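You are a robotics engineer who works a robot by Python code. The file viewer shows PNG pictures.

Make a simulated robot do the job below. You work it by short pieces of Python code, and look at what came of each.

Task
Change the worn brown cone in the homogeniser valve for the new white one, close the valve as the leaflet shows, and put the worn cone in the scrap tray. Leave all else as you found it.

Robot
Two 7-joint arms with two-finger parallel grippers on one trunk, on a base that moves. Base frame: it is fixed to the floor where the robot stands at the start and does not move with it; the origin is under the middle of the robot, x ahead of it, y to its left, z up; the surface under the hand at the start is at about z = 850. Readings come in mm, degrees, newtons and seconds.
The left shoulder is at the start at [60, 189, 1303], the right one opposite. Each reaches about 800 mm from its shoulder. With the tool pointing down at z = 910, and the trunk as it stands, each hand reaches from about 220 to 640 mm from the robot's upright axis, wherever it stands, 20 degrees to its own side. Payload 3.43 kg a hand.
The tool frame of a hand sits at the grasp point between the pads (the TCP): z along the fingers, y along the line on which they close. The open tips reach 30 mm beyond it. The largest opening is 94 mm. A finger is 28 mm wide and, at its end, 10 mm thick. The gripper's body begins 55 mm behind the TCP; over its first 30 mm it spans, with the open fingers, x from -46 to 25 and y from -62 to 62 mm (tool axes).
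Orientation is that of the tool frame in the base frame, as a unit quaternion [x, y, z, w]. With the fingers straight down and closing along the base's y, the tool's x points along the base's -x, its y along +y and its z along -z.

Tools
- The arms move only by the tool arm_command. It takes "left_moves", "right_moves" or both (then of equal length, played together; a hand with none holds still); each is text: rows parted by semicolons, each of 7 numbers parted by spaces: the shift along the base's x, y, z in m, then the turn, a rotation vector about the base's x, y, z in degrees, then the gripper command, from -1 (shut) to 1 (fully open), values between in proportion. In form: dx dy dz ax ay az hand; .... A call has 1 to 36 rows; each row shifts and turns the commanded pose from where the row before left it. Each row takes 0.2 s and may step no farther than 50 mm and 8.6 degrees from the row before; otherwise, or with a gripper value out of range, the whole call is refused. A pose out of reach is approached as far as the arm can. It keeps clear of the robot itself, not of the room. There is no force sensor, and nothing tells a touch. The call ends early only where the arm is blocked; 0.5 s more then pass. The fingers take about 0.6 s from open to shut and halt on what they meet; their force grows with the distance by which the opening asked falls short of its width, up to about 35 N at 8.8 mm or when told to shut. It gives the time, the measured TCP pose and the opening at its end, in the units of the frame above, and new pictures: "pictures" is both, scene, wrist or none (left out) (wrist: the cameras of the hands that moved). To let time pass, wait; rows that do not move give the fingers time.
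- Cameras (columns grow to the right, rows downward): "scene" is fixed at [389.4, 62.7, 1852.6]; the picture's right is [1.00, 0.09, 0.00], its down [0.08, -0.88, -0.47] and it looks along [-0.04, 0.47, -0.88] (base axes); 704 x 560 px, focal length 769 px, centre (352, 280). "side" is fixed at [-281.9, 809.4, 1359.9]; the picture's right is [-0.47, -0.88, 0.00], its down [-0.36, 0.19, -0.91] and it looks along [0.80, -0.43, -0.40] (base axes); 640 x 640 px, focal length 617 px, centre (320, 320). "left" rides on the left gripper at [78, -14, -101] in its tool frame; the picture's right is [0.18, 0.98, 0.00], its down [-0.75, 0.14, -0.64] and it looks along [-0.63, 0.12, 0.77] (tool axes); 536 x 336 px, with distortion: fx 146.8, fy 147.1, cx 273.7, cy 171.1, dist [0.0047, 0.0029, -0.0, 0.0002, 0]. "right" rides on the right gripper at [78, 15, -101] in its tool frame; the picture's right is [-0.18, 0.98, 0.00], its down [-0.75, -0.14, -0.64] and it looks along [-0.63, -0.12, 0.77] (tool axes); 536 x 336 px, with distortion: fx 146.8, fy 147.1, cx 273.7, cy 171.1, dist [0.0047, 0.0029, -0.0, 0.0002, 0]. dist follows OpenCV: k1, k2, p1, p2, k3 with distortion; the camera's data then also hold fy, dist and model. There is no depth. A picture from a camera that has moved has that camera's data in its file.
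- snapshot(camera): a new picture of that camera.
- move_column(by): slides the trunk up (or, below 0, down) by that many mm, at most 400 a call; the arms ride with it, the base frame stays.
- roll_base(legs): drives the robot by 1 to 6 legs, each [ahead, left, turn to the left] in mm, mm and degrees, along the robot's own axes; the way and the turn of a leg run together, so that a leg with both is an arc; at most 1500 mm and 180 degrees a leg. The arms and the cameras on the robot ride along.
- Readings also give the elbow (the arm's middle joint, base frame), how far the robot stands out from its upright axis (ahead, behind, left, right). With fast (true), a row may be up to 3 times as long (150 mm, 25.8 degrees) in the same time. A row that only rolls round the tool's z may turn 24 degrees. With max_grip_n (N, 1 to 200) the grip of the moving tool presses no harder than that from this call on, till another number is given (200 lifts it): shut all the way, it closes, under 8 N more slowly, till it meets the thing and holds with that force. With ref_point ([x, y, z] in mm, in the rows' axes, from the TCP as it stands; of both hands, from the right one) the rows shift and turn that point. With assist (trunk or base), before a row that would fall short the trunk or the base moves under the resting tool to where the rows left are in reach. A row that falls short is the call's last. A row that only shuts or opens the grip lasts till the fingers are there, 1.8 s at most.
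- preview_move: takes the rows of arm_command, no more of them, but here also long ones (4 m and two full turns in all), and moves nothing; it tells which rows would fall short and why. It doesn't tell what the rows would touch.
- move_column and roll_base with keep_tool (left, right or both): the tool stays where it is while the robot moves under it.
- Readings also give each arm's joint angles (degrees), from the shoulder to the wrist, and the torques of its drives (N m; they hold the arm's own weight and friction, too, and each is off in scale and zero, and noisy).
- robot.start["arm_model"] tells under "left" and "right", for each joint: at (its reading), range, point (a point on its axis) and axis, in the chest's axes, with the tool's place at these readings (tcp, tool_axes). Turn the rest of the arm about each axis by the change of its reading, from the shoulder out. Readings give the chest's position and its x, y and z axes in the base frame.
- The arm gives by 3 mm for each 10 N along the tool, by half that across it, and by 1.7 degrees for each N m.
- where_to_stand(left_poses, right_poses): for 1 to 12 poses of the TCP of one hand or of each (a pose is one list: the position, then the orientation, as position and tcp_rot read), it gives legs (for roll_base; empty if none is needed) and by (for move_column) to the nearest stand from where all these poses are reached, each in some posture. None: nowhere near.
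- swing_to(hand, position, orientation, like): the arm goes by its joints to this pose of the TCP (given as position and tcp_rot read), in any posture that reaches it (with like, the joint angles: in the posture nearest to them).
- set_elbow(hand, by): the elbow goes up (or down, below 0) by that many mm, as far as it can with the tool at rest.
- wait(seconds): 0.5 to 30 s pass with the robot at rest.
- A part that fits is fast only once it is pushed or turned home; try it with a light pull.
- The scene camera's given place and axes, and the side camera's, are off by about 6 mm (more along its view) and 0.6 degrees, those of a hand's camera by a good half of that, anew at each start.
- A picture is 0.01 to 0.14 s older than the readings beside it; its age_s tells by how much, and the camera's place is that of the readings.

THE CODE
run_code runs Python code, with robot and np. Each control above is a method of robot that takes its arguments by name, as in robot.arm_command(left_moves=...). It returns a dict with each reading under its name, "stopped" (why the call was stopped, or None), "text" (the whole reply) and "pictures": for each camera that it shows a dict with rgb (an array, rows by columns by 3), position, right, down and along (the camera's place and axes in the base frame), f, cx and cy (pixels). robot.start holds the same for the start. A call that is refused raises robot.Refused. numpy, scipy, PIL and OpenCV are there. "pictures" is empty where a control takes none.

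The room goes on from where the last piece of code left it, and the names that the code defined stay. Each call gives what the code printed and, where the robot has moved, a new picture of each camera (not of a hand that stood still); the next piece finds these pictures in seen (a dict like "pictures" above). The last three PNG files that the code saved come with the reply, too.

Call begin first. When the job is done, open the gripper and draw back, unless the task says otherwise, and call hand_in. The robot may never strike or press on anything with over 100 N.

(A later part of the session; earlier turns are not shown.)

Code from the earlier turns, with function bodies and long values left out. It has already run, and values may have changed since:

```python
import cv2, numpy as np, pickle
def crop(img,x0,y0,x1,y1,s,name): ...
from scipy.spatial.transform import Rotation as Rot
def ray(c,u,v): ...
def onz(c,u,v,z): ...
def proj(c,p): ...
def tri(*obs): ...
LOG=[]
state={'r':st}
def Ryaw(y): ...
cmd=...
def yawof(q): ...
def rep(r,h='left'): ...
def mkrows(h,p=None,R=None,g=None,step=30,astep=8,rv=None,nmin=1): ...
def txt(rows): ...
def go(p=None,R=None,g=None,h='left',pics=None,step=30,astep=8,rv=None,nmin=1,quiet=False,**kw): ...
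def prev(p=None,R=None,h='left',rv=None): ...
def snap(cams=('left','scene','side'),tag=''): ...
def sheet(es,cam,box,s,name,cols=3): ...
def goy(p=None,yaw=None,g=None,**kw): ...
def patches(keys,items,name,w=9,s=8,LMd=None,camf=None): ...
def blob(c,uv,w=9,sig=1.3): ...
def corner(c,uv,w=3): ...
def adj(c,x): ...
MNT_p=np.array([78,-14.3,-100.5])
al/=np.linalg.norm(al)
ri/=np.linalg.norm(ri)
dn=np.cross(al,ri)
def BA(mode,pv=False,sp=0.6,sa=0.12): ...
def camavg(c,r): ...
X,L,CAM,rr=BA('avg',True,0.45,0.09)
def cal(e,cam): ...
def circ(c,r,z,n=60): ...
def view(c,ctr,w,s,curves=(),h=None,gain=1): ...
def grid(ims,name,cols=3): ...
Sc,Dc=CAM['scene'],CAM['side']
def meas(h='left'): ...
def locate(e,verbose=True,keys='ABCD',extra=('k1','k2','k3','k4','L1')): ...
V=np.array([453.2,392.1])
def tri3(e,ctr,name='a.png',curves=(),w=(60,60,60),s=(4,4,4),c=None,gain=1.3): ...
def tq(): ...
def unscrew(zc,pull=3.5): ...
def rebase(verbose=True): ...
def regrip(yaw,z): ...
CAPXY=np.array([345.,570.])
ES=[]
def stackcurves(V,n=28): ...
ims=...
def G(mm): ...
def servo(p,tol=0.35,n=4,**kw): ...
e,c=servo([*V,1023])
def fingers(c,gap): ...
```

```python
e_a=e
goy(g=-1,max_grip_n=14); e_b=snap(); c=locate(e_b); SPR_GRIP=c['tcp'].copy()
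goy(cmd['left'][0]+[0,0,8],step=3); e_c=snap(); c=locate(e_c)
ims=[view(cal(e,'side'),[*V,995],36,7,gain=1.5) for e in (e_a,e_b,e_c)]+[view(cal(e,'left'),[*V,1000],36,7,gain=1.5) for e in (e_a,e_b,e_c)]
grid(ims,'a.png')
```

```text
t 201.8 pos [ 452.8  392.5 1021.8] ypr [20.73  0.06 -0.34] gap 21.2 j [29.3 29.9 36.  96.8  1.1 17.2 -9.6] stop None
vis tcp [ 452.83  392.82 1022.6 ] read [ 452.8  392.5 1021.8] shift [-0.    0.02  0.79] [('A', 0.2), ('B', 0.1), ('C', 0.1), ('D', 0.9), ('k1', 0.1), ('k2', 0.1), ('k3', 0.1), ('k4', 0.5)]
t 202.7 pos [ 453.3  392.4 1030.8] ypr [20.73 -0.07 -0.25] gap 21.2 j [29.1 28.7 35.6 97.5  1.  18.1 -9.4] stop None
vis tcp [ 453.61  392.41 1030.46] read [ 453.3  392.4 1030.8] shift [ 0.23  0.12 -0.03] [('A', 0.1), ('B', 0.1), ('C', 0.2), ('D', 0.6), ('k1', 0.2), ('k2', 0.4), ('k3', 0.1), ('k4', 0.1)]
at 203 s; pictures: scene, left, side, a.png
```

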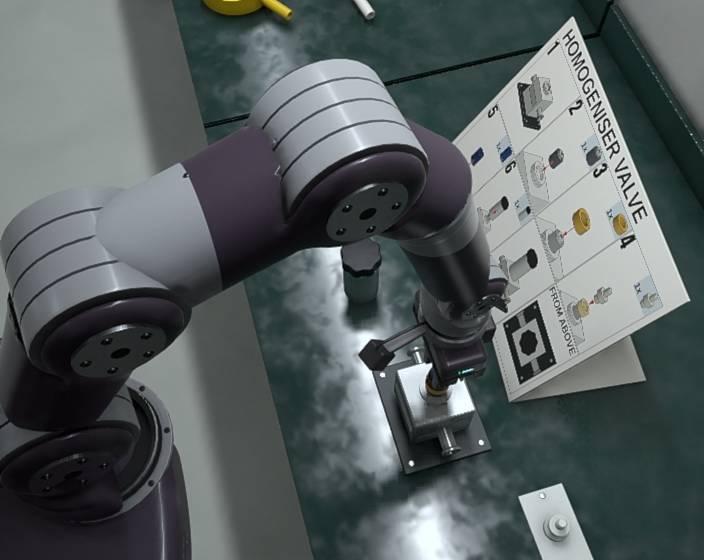

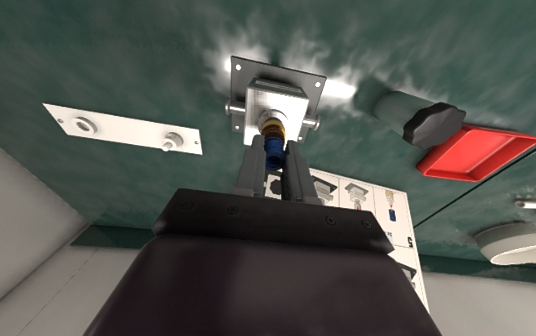

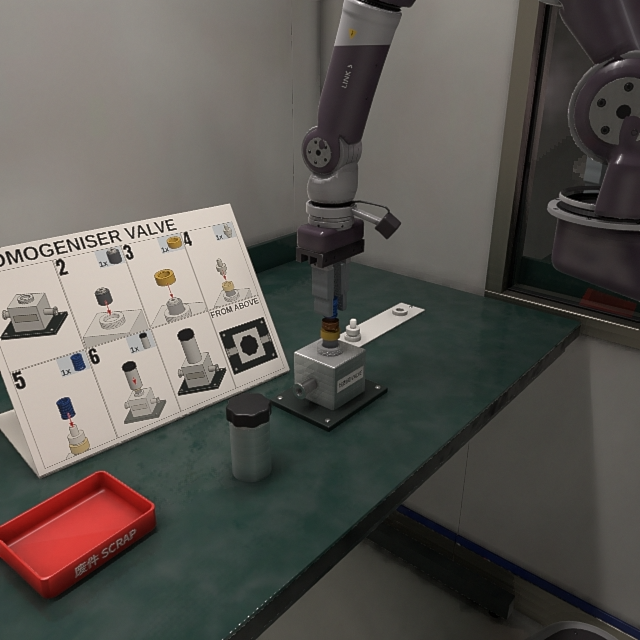

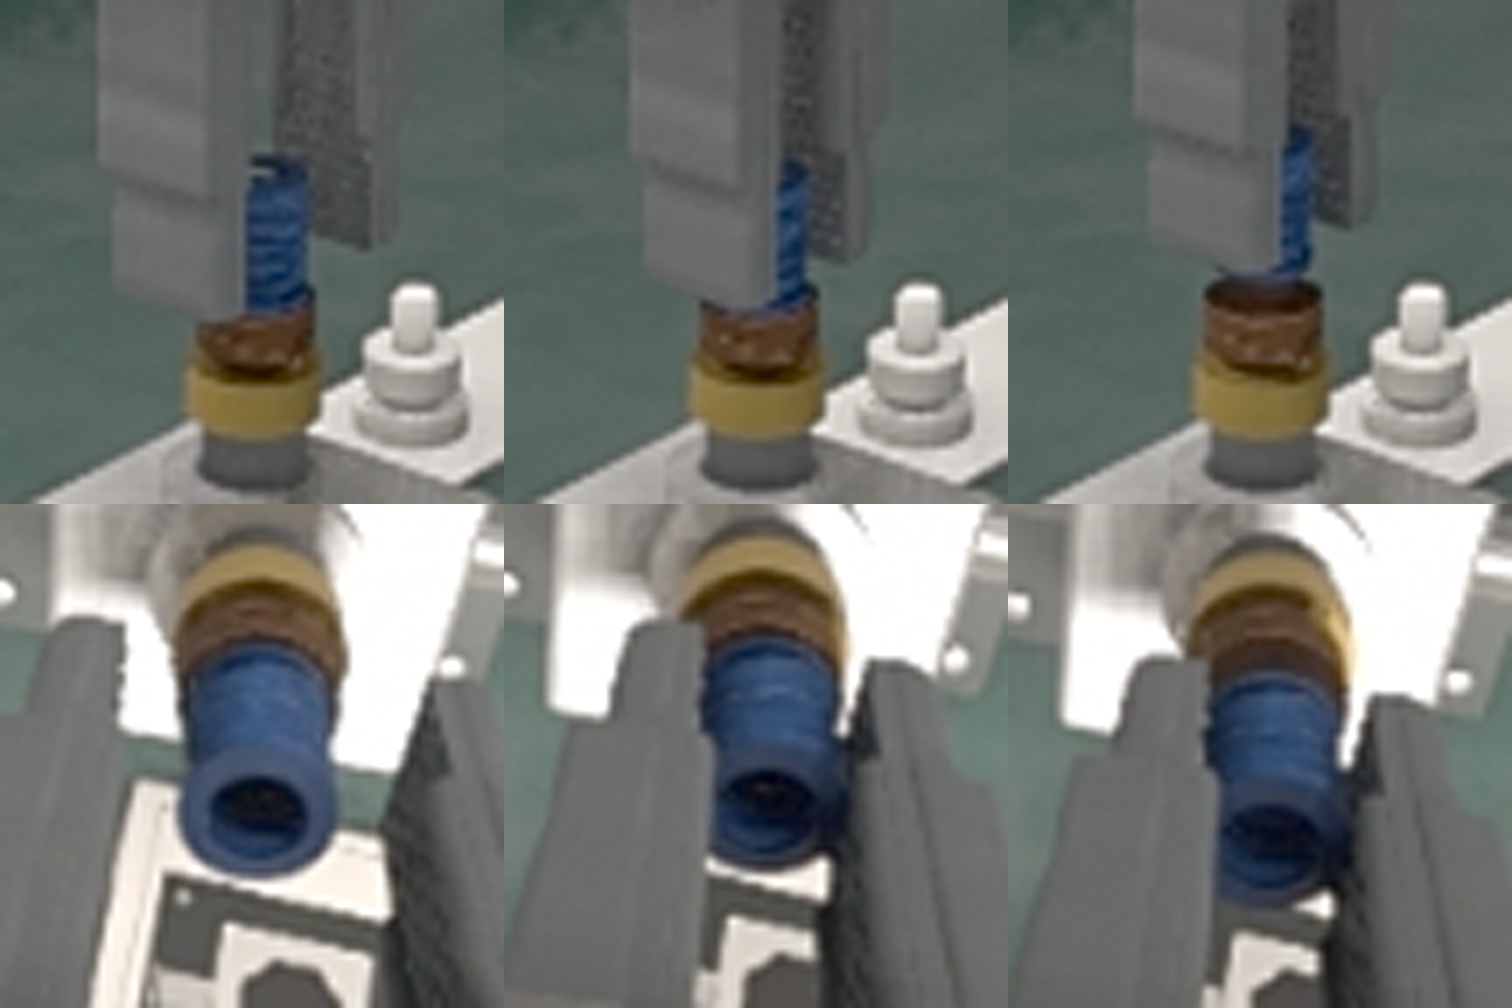

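```python
goy([V[0]-0.3,V[1]-0.2,1046],step=3); e_d=snap(); c=locate(e_d)
goy([*V,1070],step=8); e_e=snap(); c=locate(e_e)
ims=[view(cal(e,'side'),[*V,1000],36,7,gain=1.5) for e in (e_d,e_e)]+[view(cal(e_e,'scene'),[*V,985],36,7,gain=1.5)]+[view(cal(e,'left'),[*V,1000],36,7,gain=1.5) for e in (e_d,e_e)]
grid(ims,'a.png')
```

```text
t 204.2 pos [ 452.7  392.2 1046.1] ypr [20.73 -0.07 -0.25] gap 21.2 j [29.3 26.3 34.8 98.8  0.9 19.9 -9.4] stop None
vis tcp [ 453.01  393.09 1046.22] read [ 452.7  392.2 1046.1] shift [0.56 0.28 0.14] [('A', 0.0), ('B', 0.0), ('C', 0.1), ('D', 0.1), ('k1', 0.3), ('k2', 0.2), ('k3', 0.2), ('k4', 0.1)]
t 205.5 pos [ 452.7  393.7 1070.4] ypr [20.73 -0.07 -0.25] gap 21.2 j [ 29.3  23.1  33.4 100.4   0.8  23.1  -9.4] stop None
vis tcp [ 452.6   393.01 1069.68] read [ 452.7  393.7 1070.4] shift [-0.22 -0.02  0.1 ] [('A', 0.2), ('B', 0.1), ('C', 0.0), ('D', 0.1), ('k1', 0.3), ('k2', 0.1), ('k3', 0.2), ('k4', 0.1), ('L1', 1.6)]
at 205 s; pictures: scene, left, side, a.png
```

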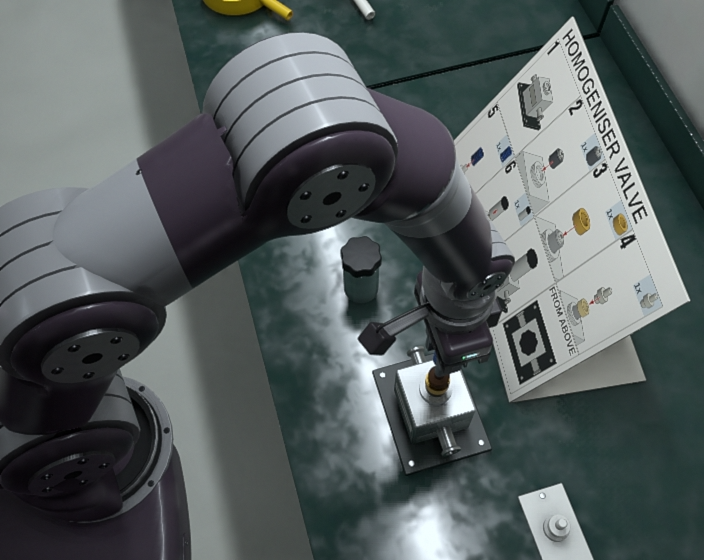

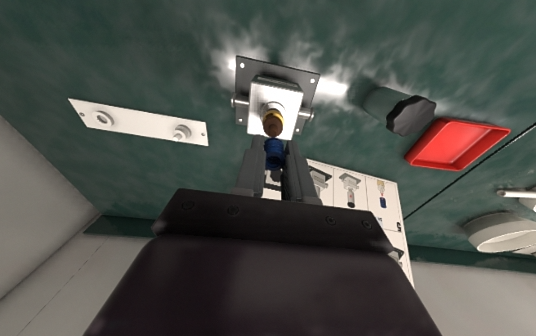

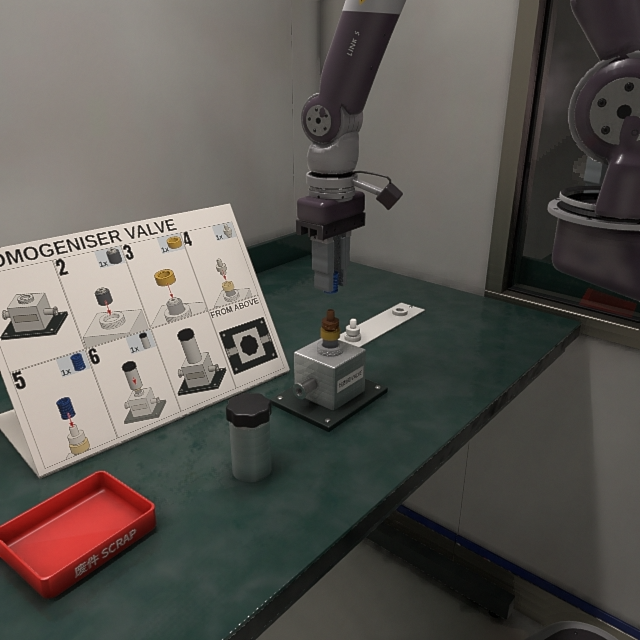

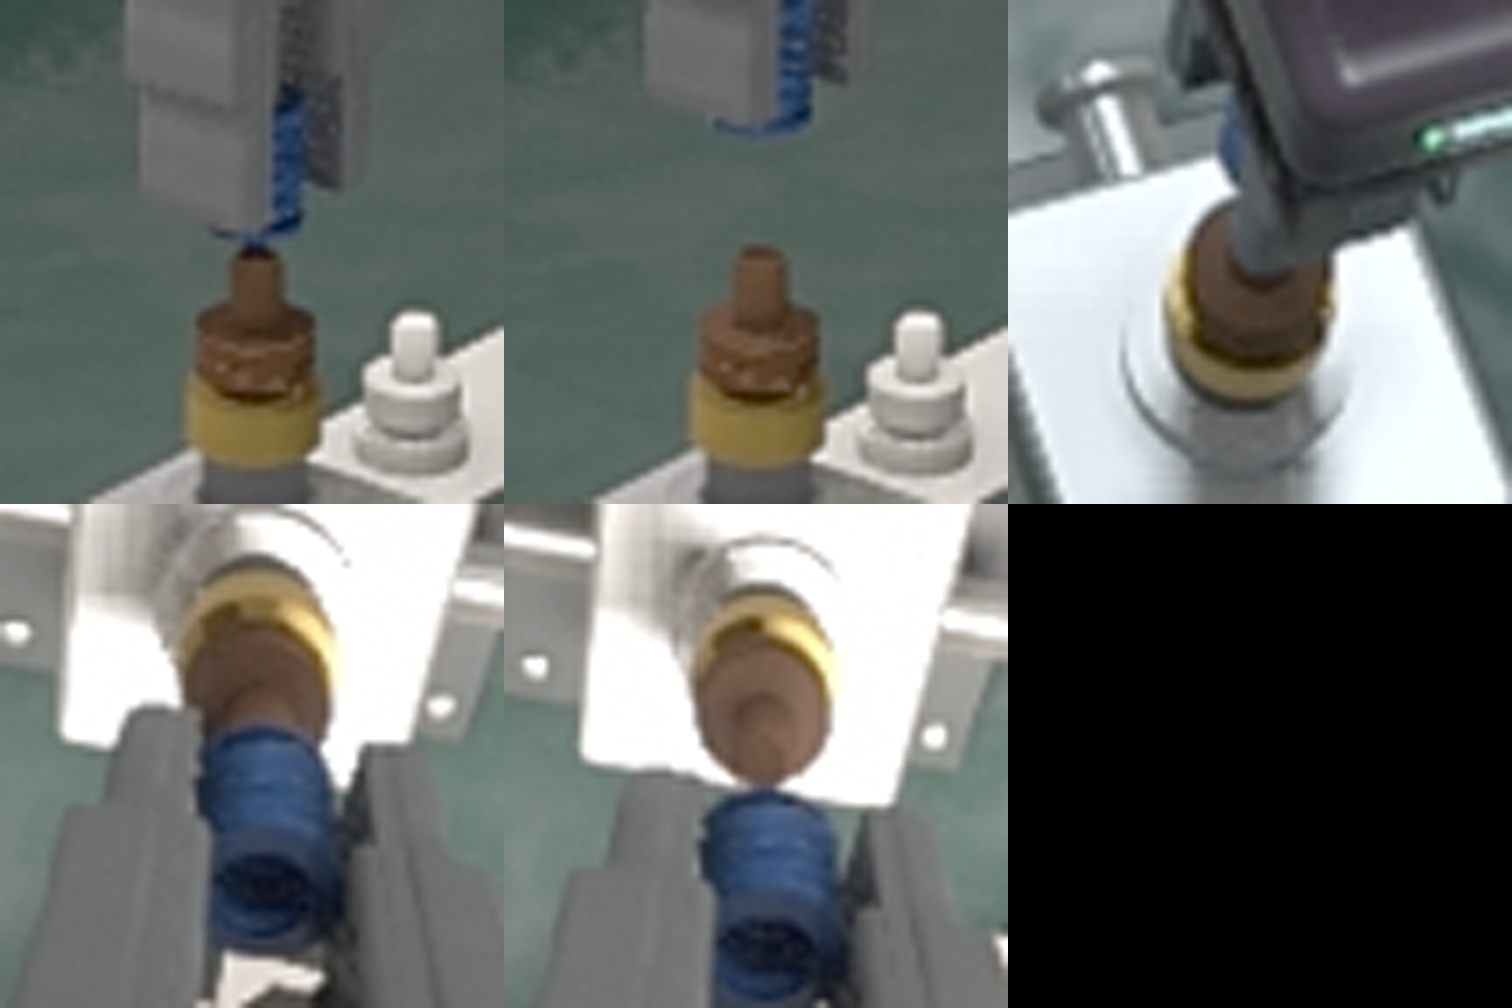

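```python
SPXY=np.array([480.,195.])
goy([*SPXY,1070]); goy([*SPXY,910],step=25); e,c=rebase()
def touch(xy,zs,thr=1.0):
    out=[]
    for z in zs:
        goy([*xy,z],step=5,quiet=True); m=meas(); t=tq(); out.append((z,m[2],t[1]+t[2]+t[3])); print(z,m,t)
        if m[2]-z>thr+0.6: break
    return out
touch(SPXY,[896,893,891.5,890,888.8])
e=snap(); c=locate(e)
tri3(e,[*SPXY,870],curves=[circ(c['tcp'],11,850,20)],w=(36,36,36),s=(7,7,7),c=c,gain=1.5)
```

```text
t 207.3 pos [ 479.   196.6 1070.3] ypr [20.73  0.04 -0.23] gap 21.2 j [ -4.3  20.4  34.7 103.9   0.6  20.8  24.4] stop None
t 209.2 pos [480.7 195.7 909.4] ypr [20.73 -0.07 -0.25] gap 21.2 j [-4.4 47.9 40.4 86.9  2.8  4.5 22.3] stop None
vis tcp [481.22 194.57 908.8 ] read [480.7 195.7 909.4] shift [ 1.04 -1.3  -0.54] [('A', 0.1), ('B', 0.4), ('k3', 0.0)]
896 [478.3 194.3 898.5] [  0.73 -12.35  -6.6   -1.17   0.29  -0.11   0.26]
vis tcp [479.31 193.69 897.31] read [478.3 194.3 898.5] shift [ 0.93 -0.99 -0.47] [('A', 0.1), ('B', 0.9)]
at 210 s; pictures: scene, left, side, a.png
```

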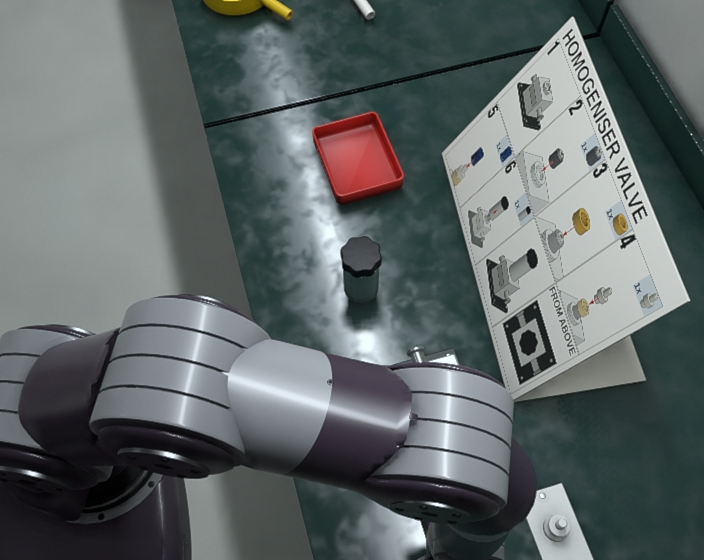

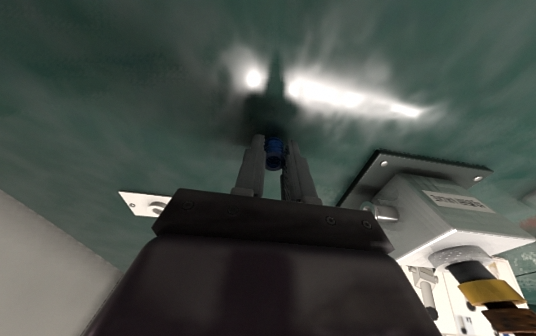

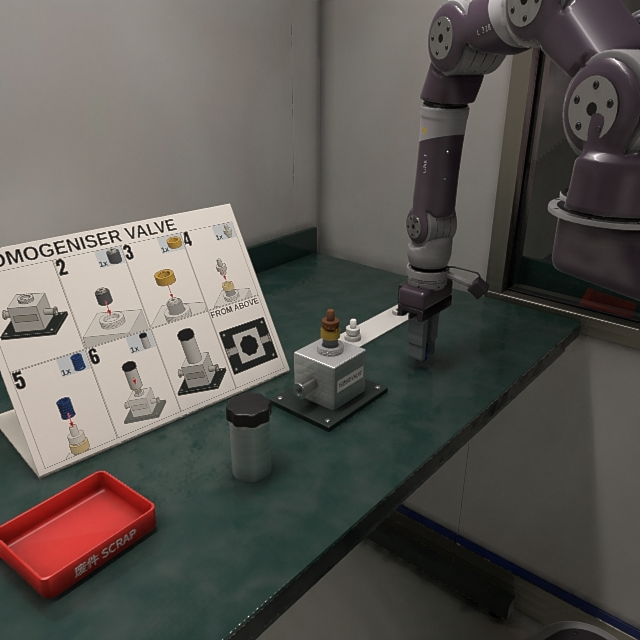

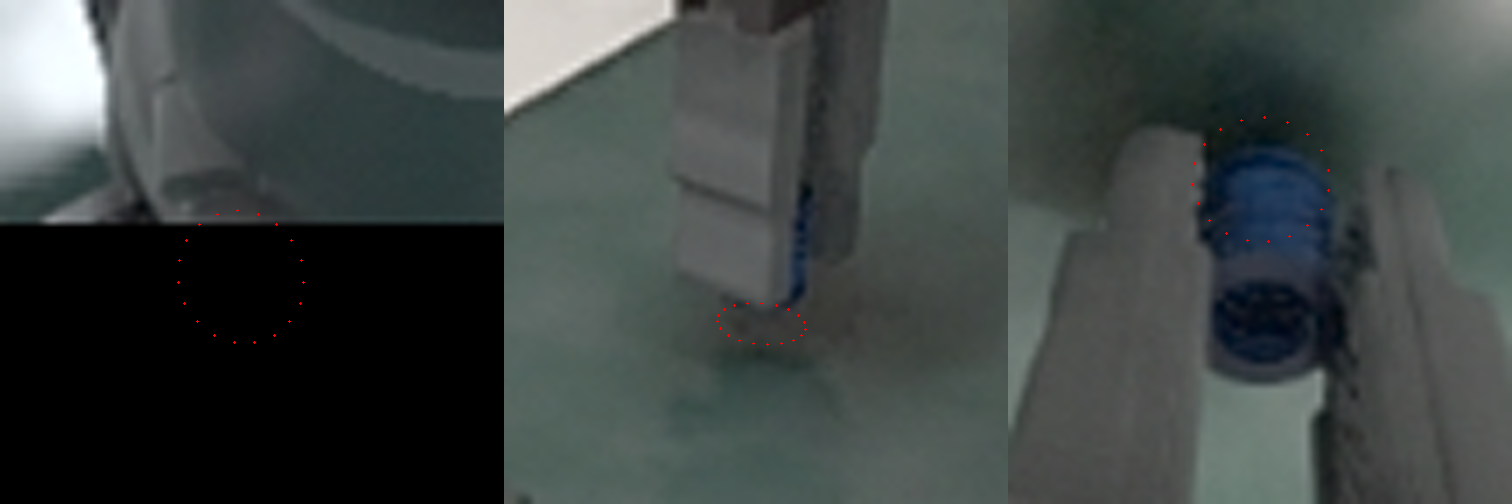

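```python
touch(SPXY,[892,890,888.5,887],thr=10)
e=snap(); c=locate(e)
tri3(e,[*SPXY,870],curves=[circ(c['tcp'],11,850,20)],w=(36,36,36),s=(7,7,7),c=c,gain=1.5)
```

```text
892 [478.5 195.4 894.3] [  0.67 -13.71  -6.59  -0.91   0.25  -0.13   0.27]
890 [478.2 196.  890.7] [  0.54 -12.7   -6.46  -1.03   0.26  -0.17   0.27]
888.5 [477.4 194.6 889.9] [  0.71 -13.11  -6.41  -0.91   0.28  -0.14   0.27]
887 [478.3 195.7 888.4] [  0.66 -12.94  -6.17  -0.98   0.26  -0.15   0.27]
vis tcp [478.33 195.01 888.16] read [478.3 195.7 888.4] shift [-0.2   0.12 -0.08] [('A', 0.1), ('B', 0.6)]
at 212 s; pictures: scene, left, side, a.png
```

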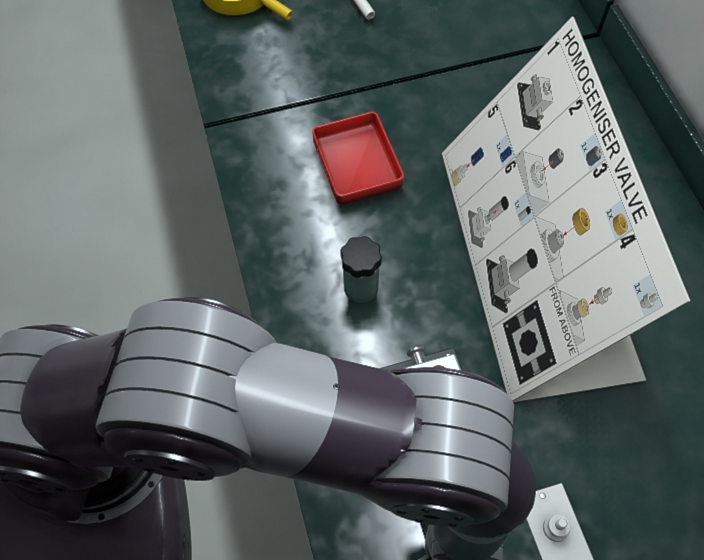

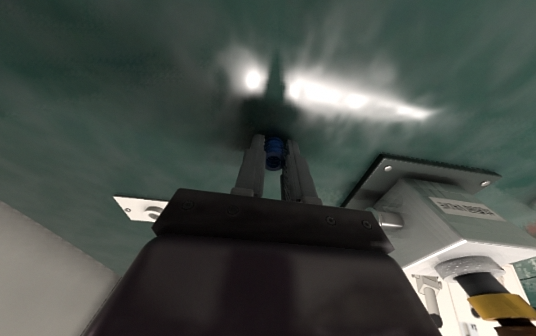

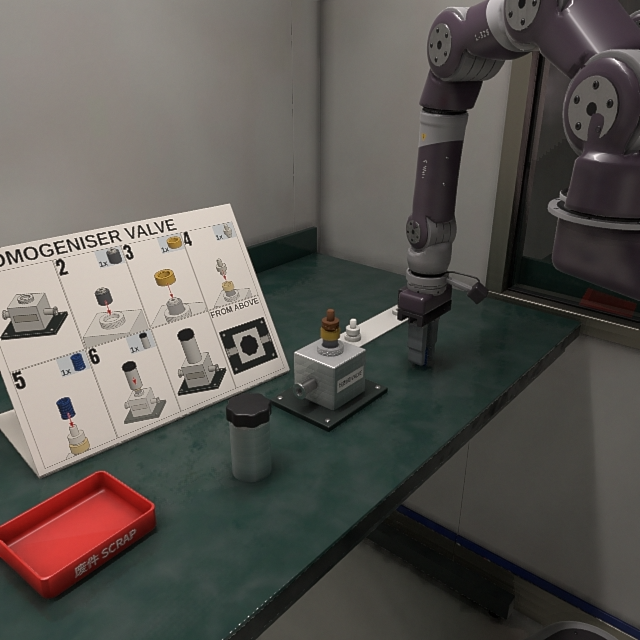

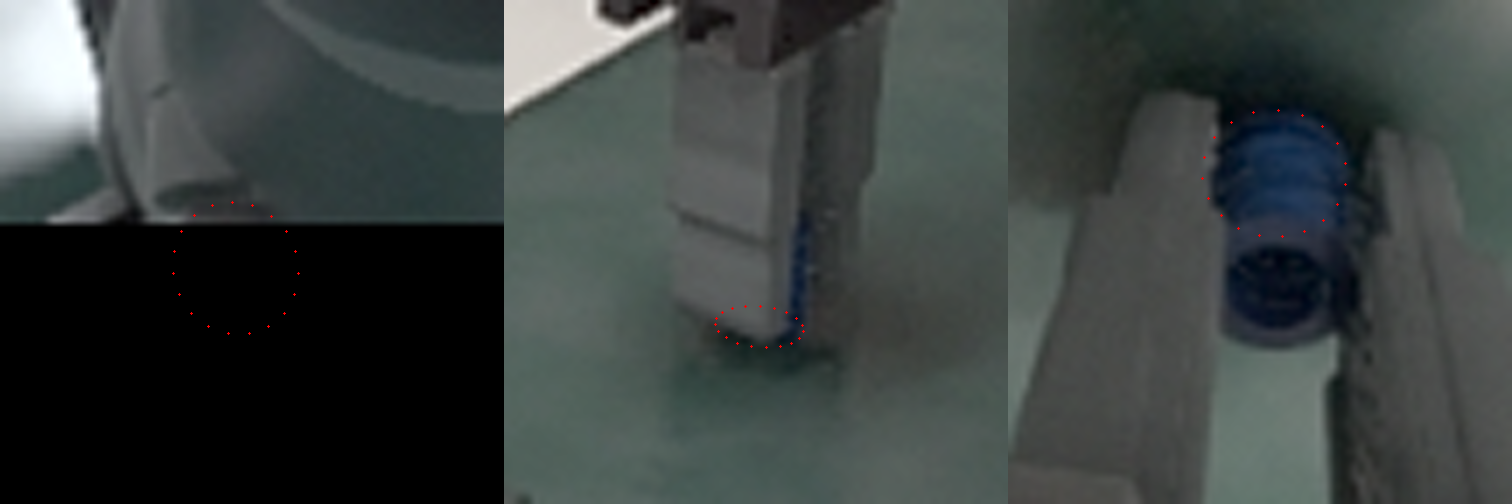

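```python
touch(SPXY,[886,885,884],thr=10)
```

```text
886 [478.2 195.9 886.1] [  0.57 -12.94  -6.42  -0.77   0.21  -0.13   0.29]
885 [479.6 195.9 886.8] [  1.07 -11.96  -6.67  -0.98   0.11  -0.23   0.31]
884 [479.6 195.9 886.8] [  0.42 -11.04  -5.73  -0.78   0.35  -0.31   0.21]
at 214 s; pictures: scene, side
```

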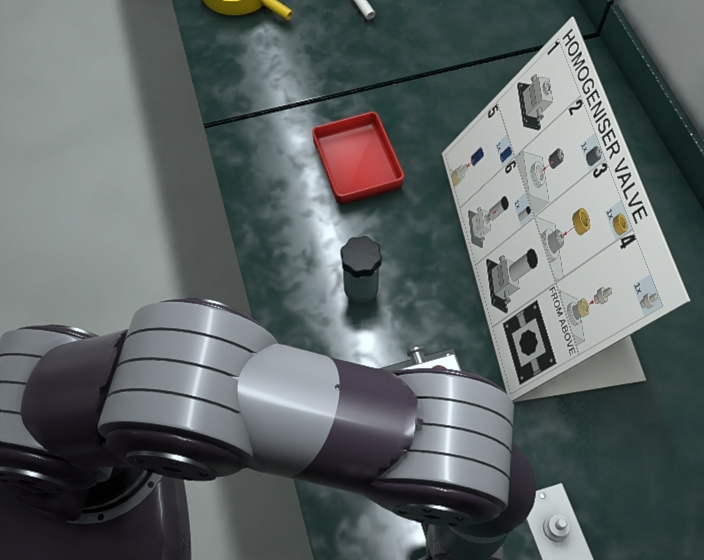

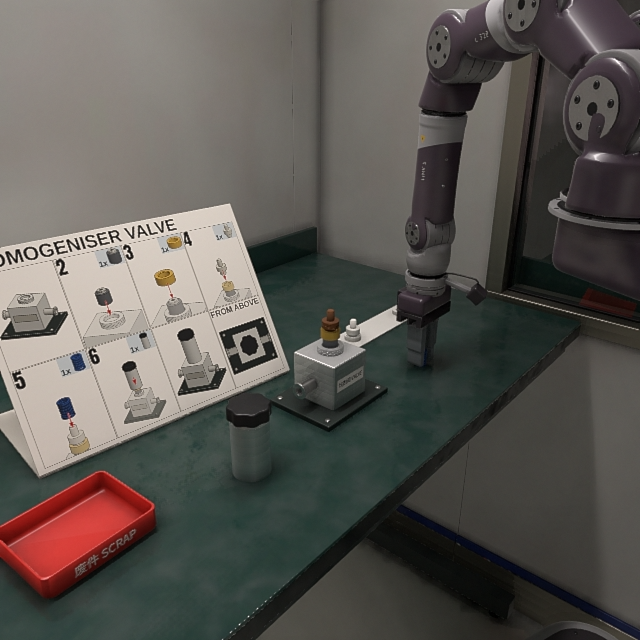

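```python
goy([*SPXY,885.4],quiet=True); e=snap(); c=locate(e); SP_PLACE=(c['tcp'].copy(),meas())
goy(g=G(28)); goy(g=G(45)); goy([*SPXY,930],step=10); e_sp=snap()
goy([*SPXY,1070]); e_free=snap()
goy([*V,1070]); goy([*V,1045],step=12); e,c=servo([*V,1045],n=2)
def conecurves(V,zc,n=24): return [circ(V,5.7,zc+16,14),circ(V,12.7,zc,n),circ(V,12.7,zc-10,n)]
N=np.array([614.2,250.6])
cu=conecurves(V,984.5)+[circ(V,14.5,969,24)]
cn=conecurves(N,876)+[circ(N,15,859,24)]
grid([view(cal(e_free,'side'),[*V,980],24,10,cu,gain=1.5),view(c,[*V,980],24,10,cu,gain=1.5),view(cal(e_sp,'left'),[*SPXY,870],24,10,[circ(SP_PLACE[0],11,880)],gain=1.5),
      view(cal(e_free,'side'),[*N,875],24,10,cn),view(CAM[11],[*N,875],24,10,cn),view(Sc,[*N,875],24,10,cn)],'a.png')
```

```text
vis tcp [480.21 195.08 886.71] read [479.6 195.9 886.8] shift [ 1.14 -1.05  0.02] [('A', 0.9), ('B', 0.1)]
t 215.0 pos [478.7 195.8 884.5] ypr [20.73  0.04 -0.23] gap 28.1 j [-4.2 52.5 40.7 83.3  3.6  3.4 21.4] stop None
t 216.0 pos [478.6 196.4 886.1] ypr [20.73  0.15 -0.2 ] gap 45.5 j [-4.2 52.4 40.7 83.3  3.7  3.5 21.3] stop None
t 217.4 pos [478.6 196.  930.5] ypr [20.73  0.04 -0.23] gap 45.5 j [-4.2 43.9 40.3 90.   2.3  5.7 22.6] stop None
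t 218.9 pos [ 477.5  196.2 1072.2] ypr [20.73  0.06 -0.34] gap 45.5 j [ -4.2  20.8  33.9 104.6   0.7  20.5  24.3] stop None
t 220.8 pos [ 451.2  394.5 1070.3] ypr [20.73  0.06 -0.34] gap 45.5 j [ 29.6  23.3  32.8 100.9   0.8  23.1  -9.7] stop None
t 222.4 pos [ 452.2  393.2 1045.2] ypr [20.73  0.06 -0.34] gap 45.5 j [29.3 26.8 34.3 99.1  0.7 19.9 -9.2] stop None
  servo err [ 0.89 -1.44 -0.11] read [-1.   1.1  0.2]
  servo err [ 0.71  0.03 -0.24] read [ 0.4 -0.2  1.6]
at 223 s; pictures: scene, left, side, a.png
```

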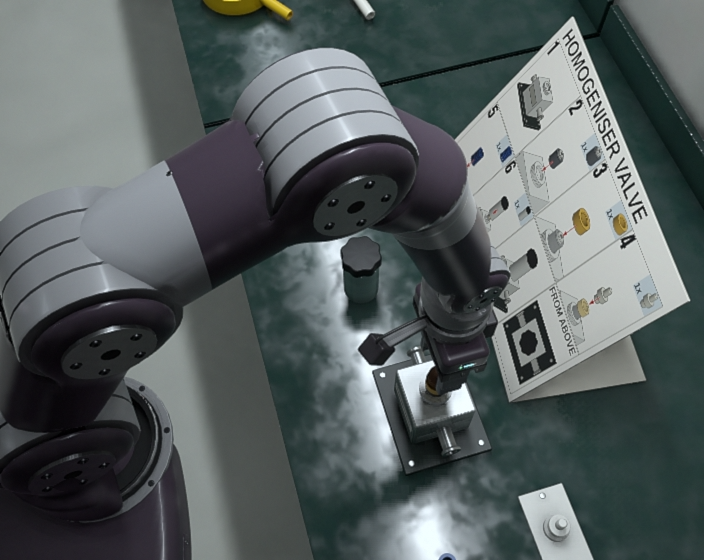

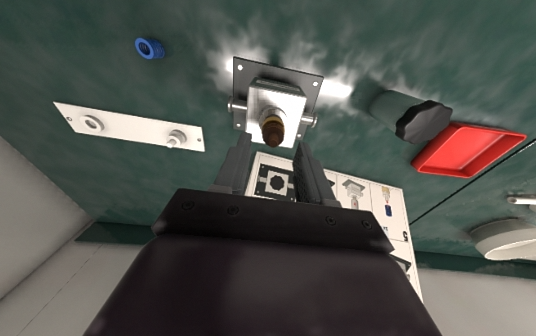

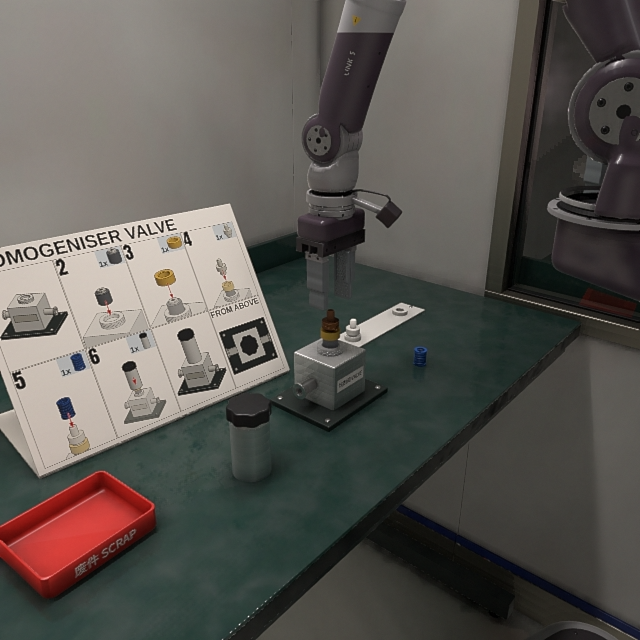

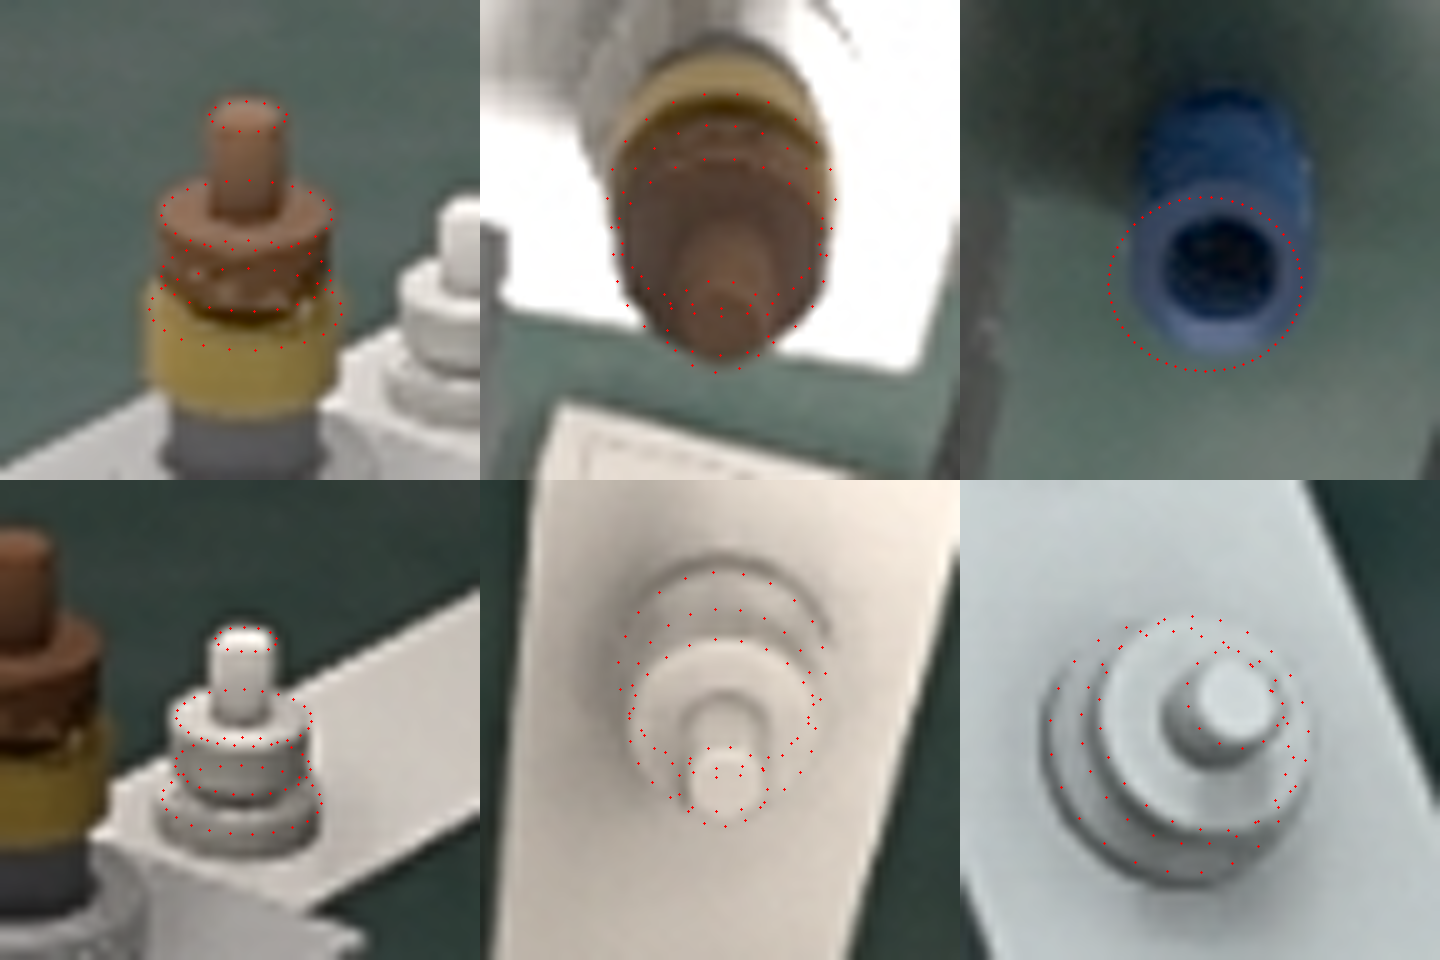

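```python
Mt=np.array([ri,dn,al]).T; Mt2=Mt@Rot.from_rotvec(np.radians(X[3:6])).as_matrix(); pm=MNT_p+Mt@X[:3]
def toolcam(e):
    d=dict(e['left']); d['position']=pm; d['right'],d['down'],d['along']=Mt2.T; return d
ims=[]
for ee in (e_b,e_e):
    ims.append(view(toolcam(ee),[0,0,20],24,12,[circ([0,0],6.5,8.6,24),circ([0,0],10.7,8.6,30),circ([0,0],10.7,38,30)],gain=1.8))
goy(g=G(30),quiet=True)
goy([*V,1016.3],step=6); e,c=servo([*V,1016.3]); e_f=e
ims.append(view(c,[*V,990],24,12,conecurves(V,984.5)+fingers(c,30),gain=1.6))
ims.append(view(cal(e,'side'),[*V,990],24,12,gain=1.6))
grid(ims,'a.png',2)
```

```text
t 225.4 pos [ 453.2  391.8 1016.2] ypr [20.62 -0.09 -0.13] gap 30.2 j [28.9 31.1 35.9 96.6  0.3 16.2 -8.5] stop None
  servo err [-0.86 -0.35 -0.44] read [ 0.  -0.3 -0.1]
  servo err [ 0.57 -0.14  0.31] read [0.  0.6 1.4]
  servo err [-0.07 -0.07 -1.17] read [-0.6 -0.6  1.1]
  servo err [0.05 0.61 0.46] read [-0.4 -0.8 -0.5]
at 227 s; pictures: scene, left, side, a.png
```

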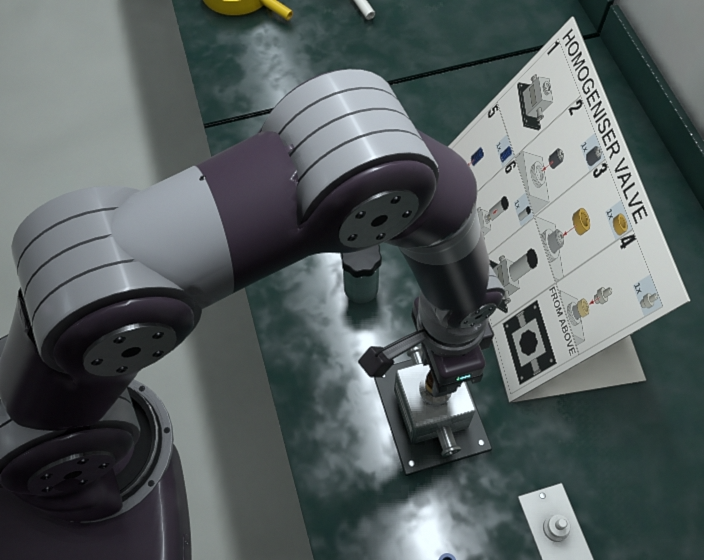

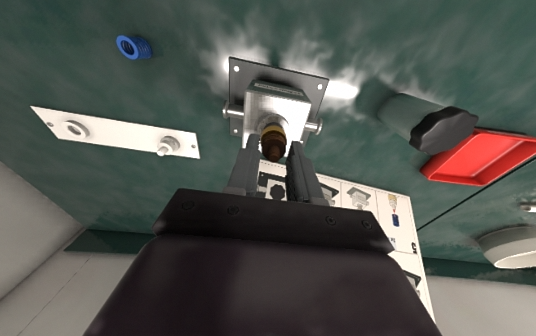

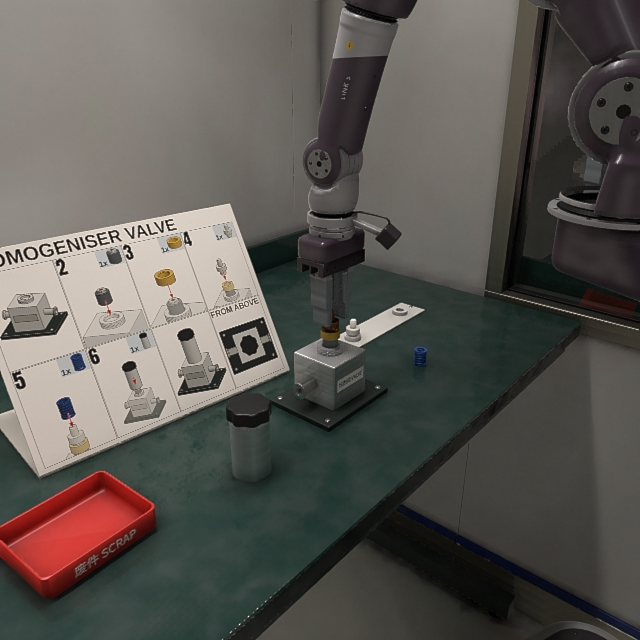

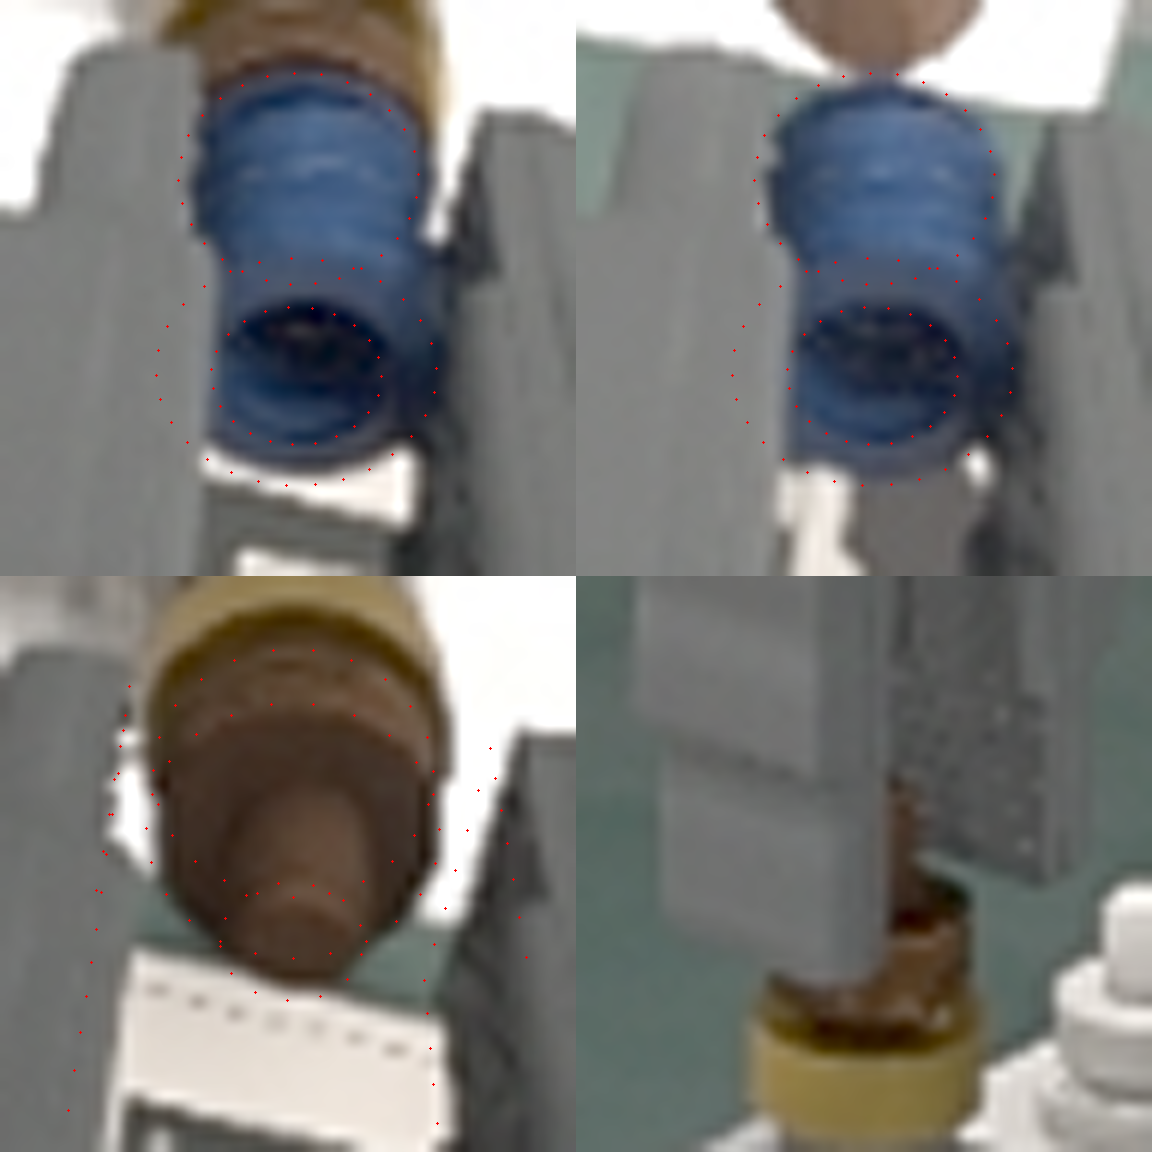

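```python
goy(g=-1,max_grip_n=20); e_g=snap(); c=locate(e_g); WC_GRIP=c['tcp'].copy()
goy(cmd['left'][0]+[0,0,6],step=2); e_h=snap(); c=locate(e_h); print(tq())
ims=[view(cal(e,'side'),[*V,980],28,9,gain=1.5) for e in (e_f,e_g,e_h)]+[view(cal(e,'left'),[*V,985],28,9,gain=1.5) for e in (e_f,e_g,e_h)]
grid(ims,'a.png')
```

```text
t 228.5 pos [ 451.1  391.5 1015.3] ypr [20.73 -0.28 -0.4 ] gap 10.8 j [29.1 30.9 36.1 96.8  1.2 15.8 -9.5] stop None
vis tcp [ 452.55  391.38 1015.72] read [ 451.1  391.5 1015.3] shift [ 0.59 -0.01 -0.26] [('A', 0.2), ('B', 0.1), ('C', 0.2), ('k1', 0.1), ('k2', 0.1), ('k3', 0.1), ('k4', 0.3)]
t 229.6 pos [ 452.9  391.7 1020.8] ypr [20.73 -0.16 -0.38] gap 10.8 j [29.  30.1 35.8 97.3  1.1 16.5 -9.4] stop None
vis tcp [ 453.1   391.53 1020.78] read [ 452.9  391.7 1020.8] shift [ 0.04  0.25 -0.07] [('A', 0.1), ('B', 0.1), ('C', 0.2), ('k1', 0.2), ('k2', 0.2), ('k3', 0.6), ('k4', 0.0)]
[  0.77 -12.14  -8.01  -1.73   0.22   0.     0.29]
at 230 s; pictures: scene, left, side, a.png
```

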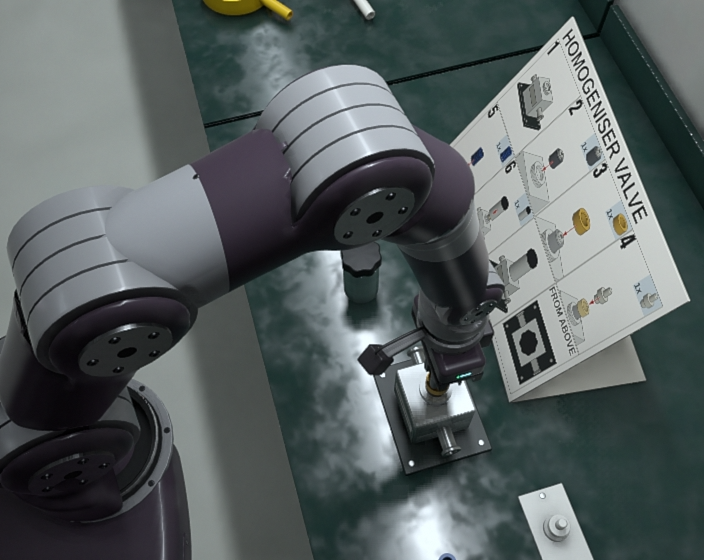

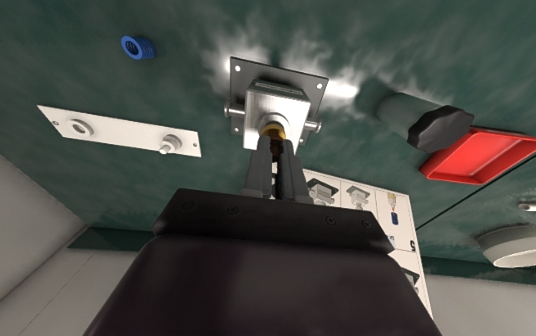

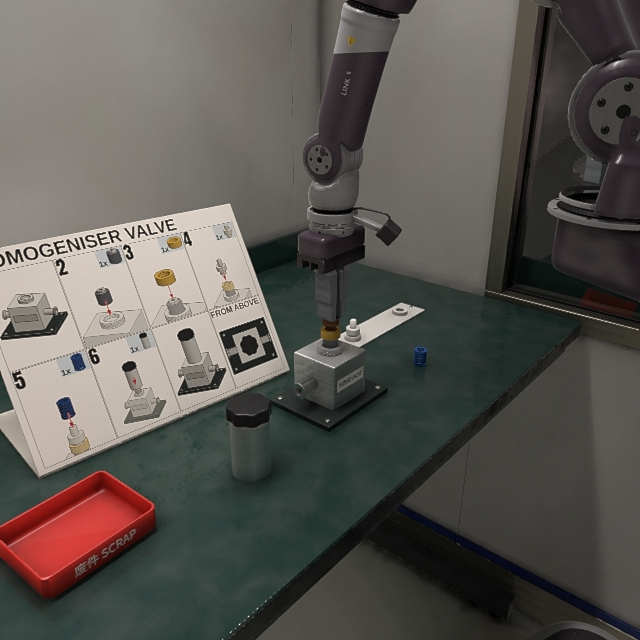

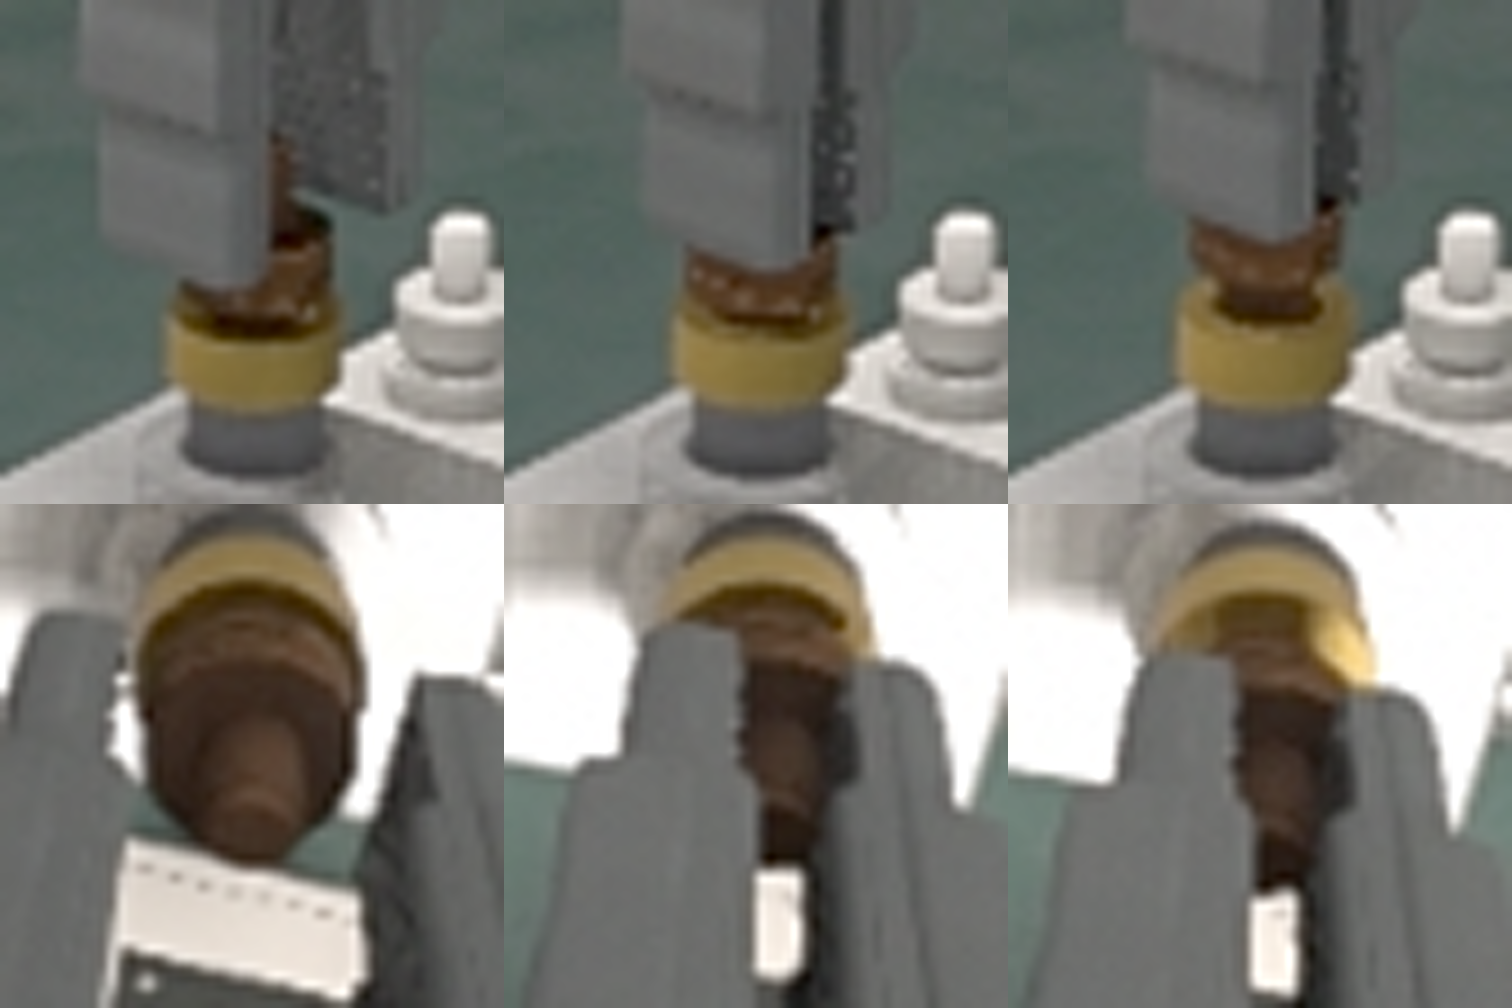

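```python
goy(cmd['left'][0]+[0,0,12],step=2.5); e_i=snap(); c=locate(e_i)
goy(cmd['left'][0]+[0,0,36],step=5); e_j=snap(); c=locate(e_j); c_j=c
ims=[view(cal(e,'side'),[*V,995],40,7,gain=1.5) for e in (e_i,e_j)]+[view(cal(e_j,'scene'),[*V,985],28,10,gain=1.5)]+[view(cal(e,'left'),[*V,985],28,10,gain=1.5) for e in (e_i,e_j)]
grid(ims,'a.png')
```

```text
t 230.9 pos [ 452.3  390.7 1033.9] ypr [20.73 -0.16 -0.38] gap 10.8 j [29.  28.3 35.2 98.3  1.  17.9 -9.3] stop None
vis tcp [ 452.46  391.45 1033.03] read [ 452.3  390.7 1033.9] shift [ 0.14  0.85 -0.17] [('A', 0.1), ('B', 0.1), ('C', 0.3), ('D', 0.5), ('k1', 0.2), ('k2', 0.0), ('k3', 0.2), ('k4', 0.2)]
t 232.8 pos [ 453.7  391.6 1070.1] ypr [20.73 -0.28 -0.4 ] gap 10.8 j [ 29.   23.   33.1 101.1   0.8  22.5  -9.1] stop None
vis tcp [ 452.66  391.66 1069.33] read [ 453.7  391.6 1070.1] shift [-0.81  0.12 -0.16] [('A', 0.2), ('B', 0.1), ('C', 0.1), ('D', 0.1), ('k1', 0.3), ('k2', 0.2), ('k3', 0.0), ('k4', 0.1)]
at 233 s; pictures: scene, left, side, a.png
```

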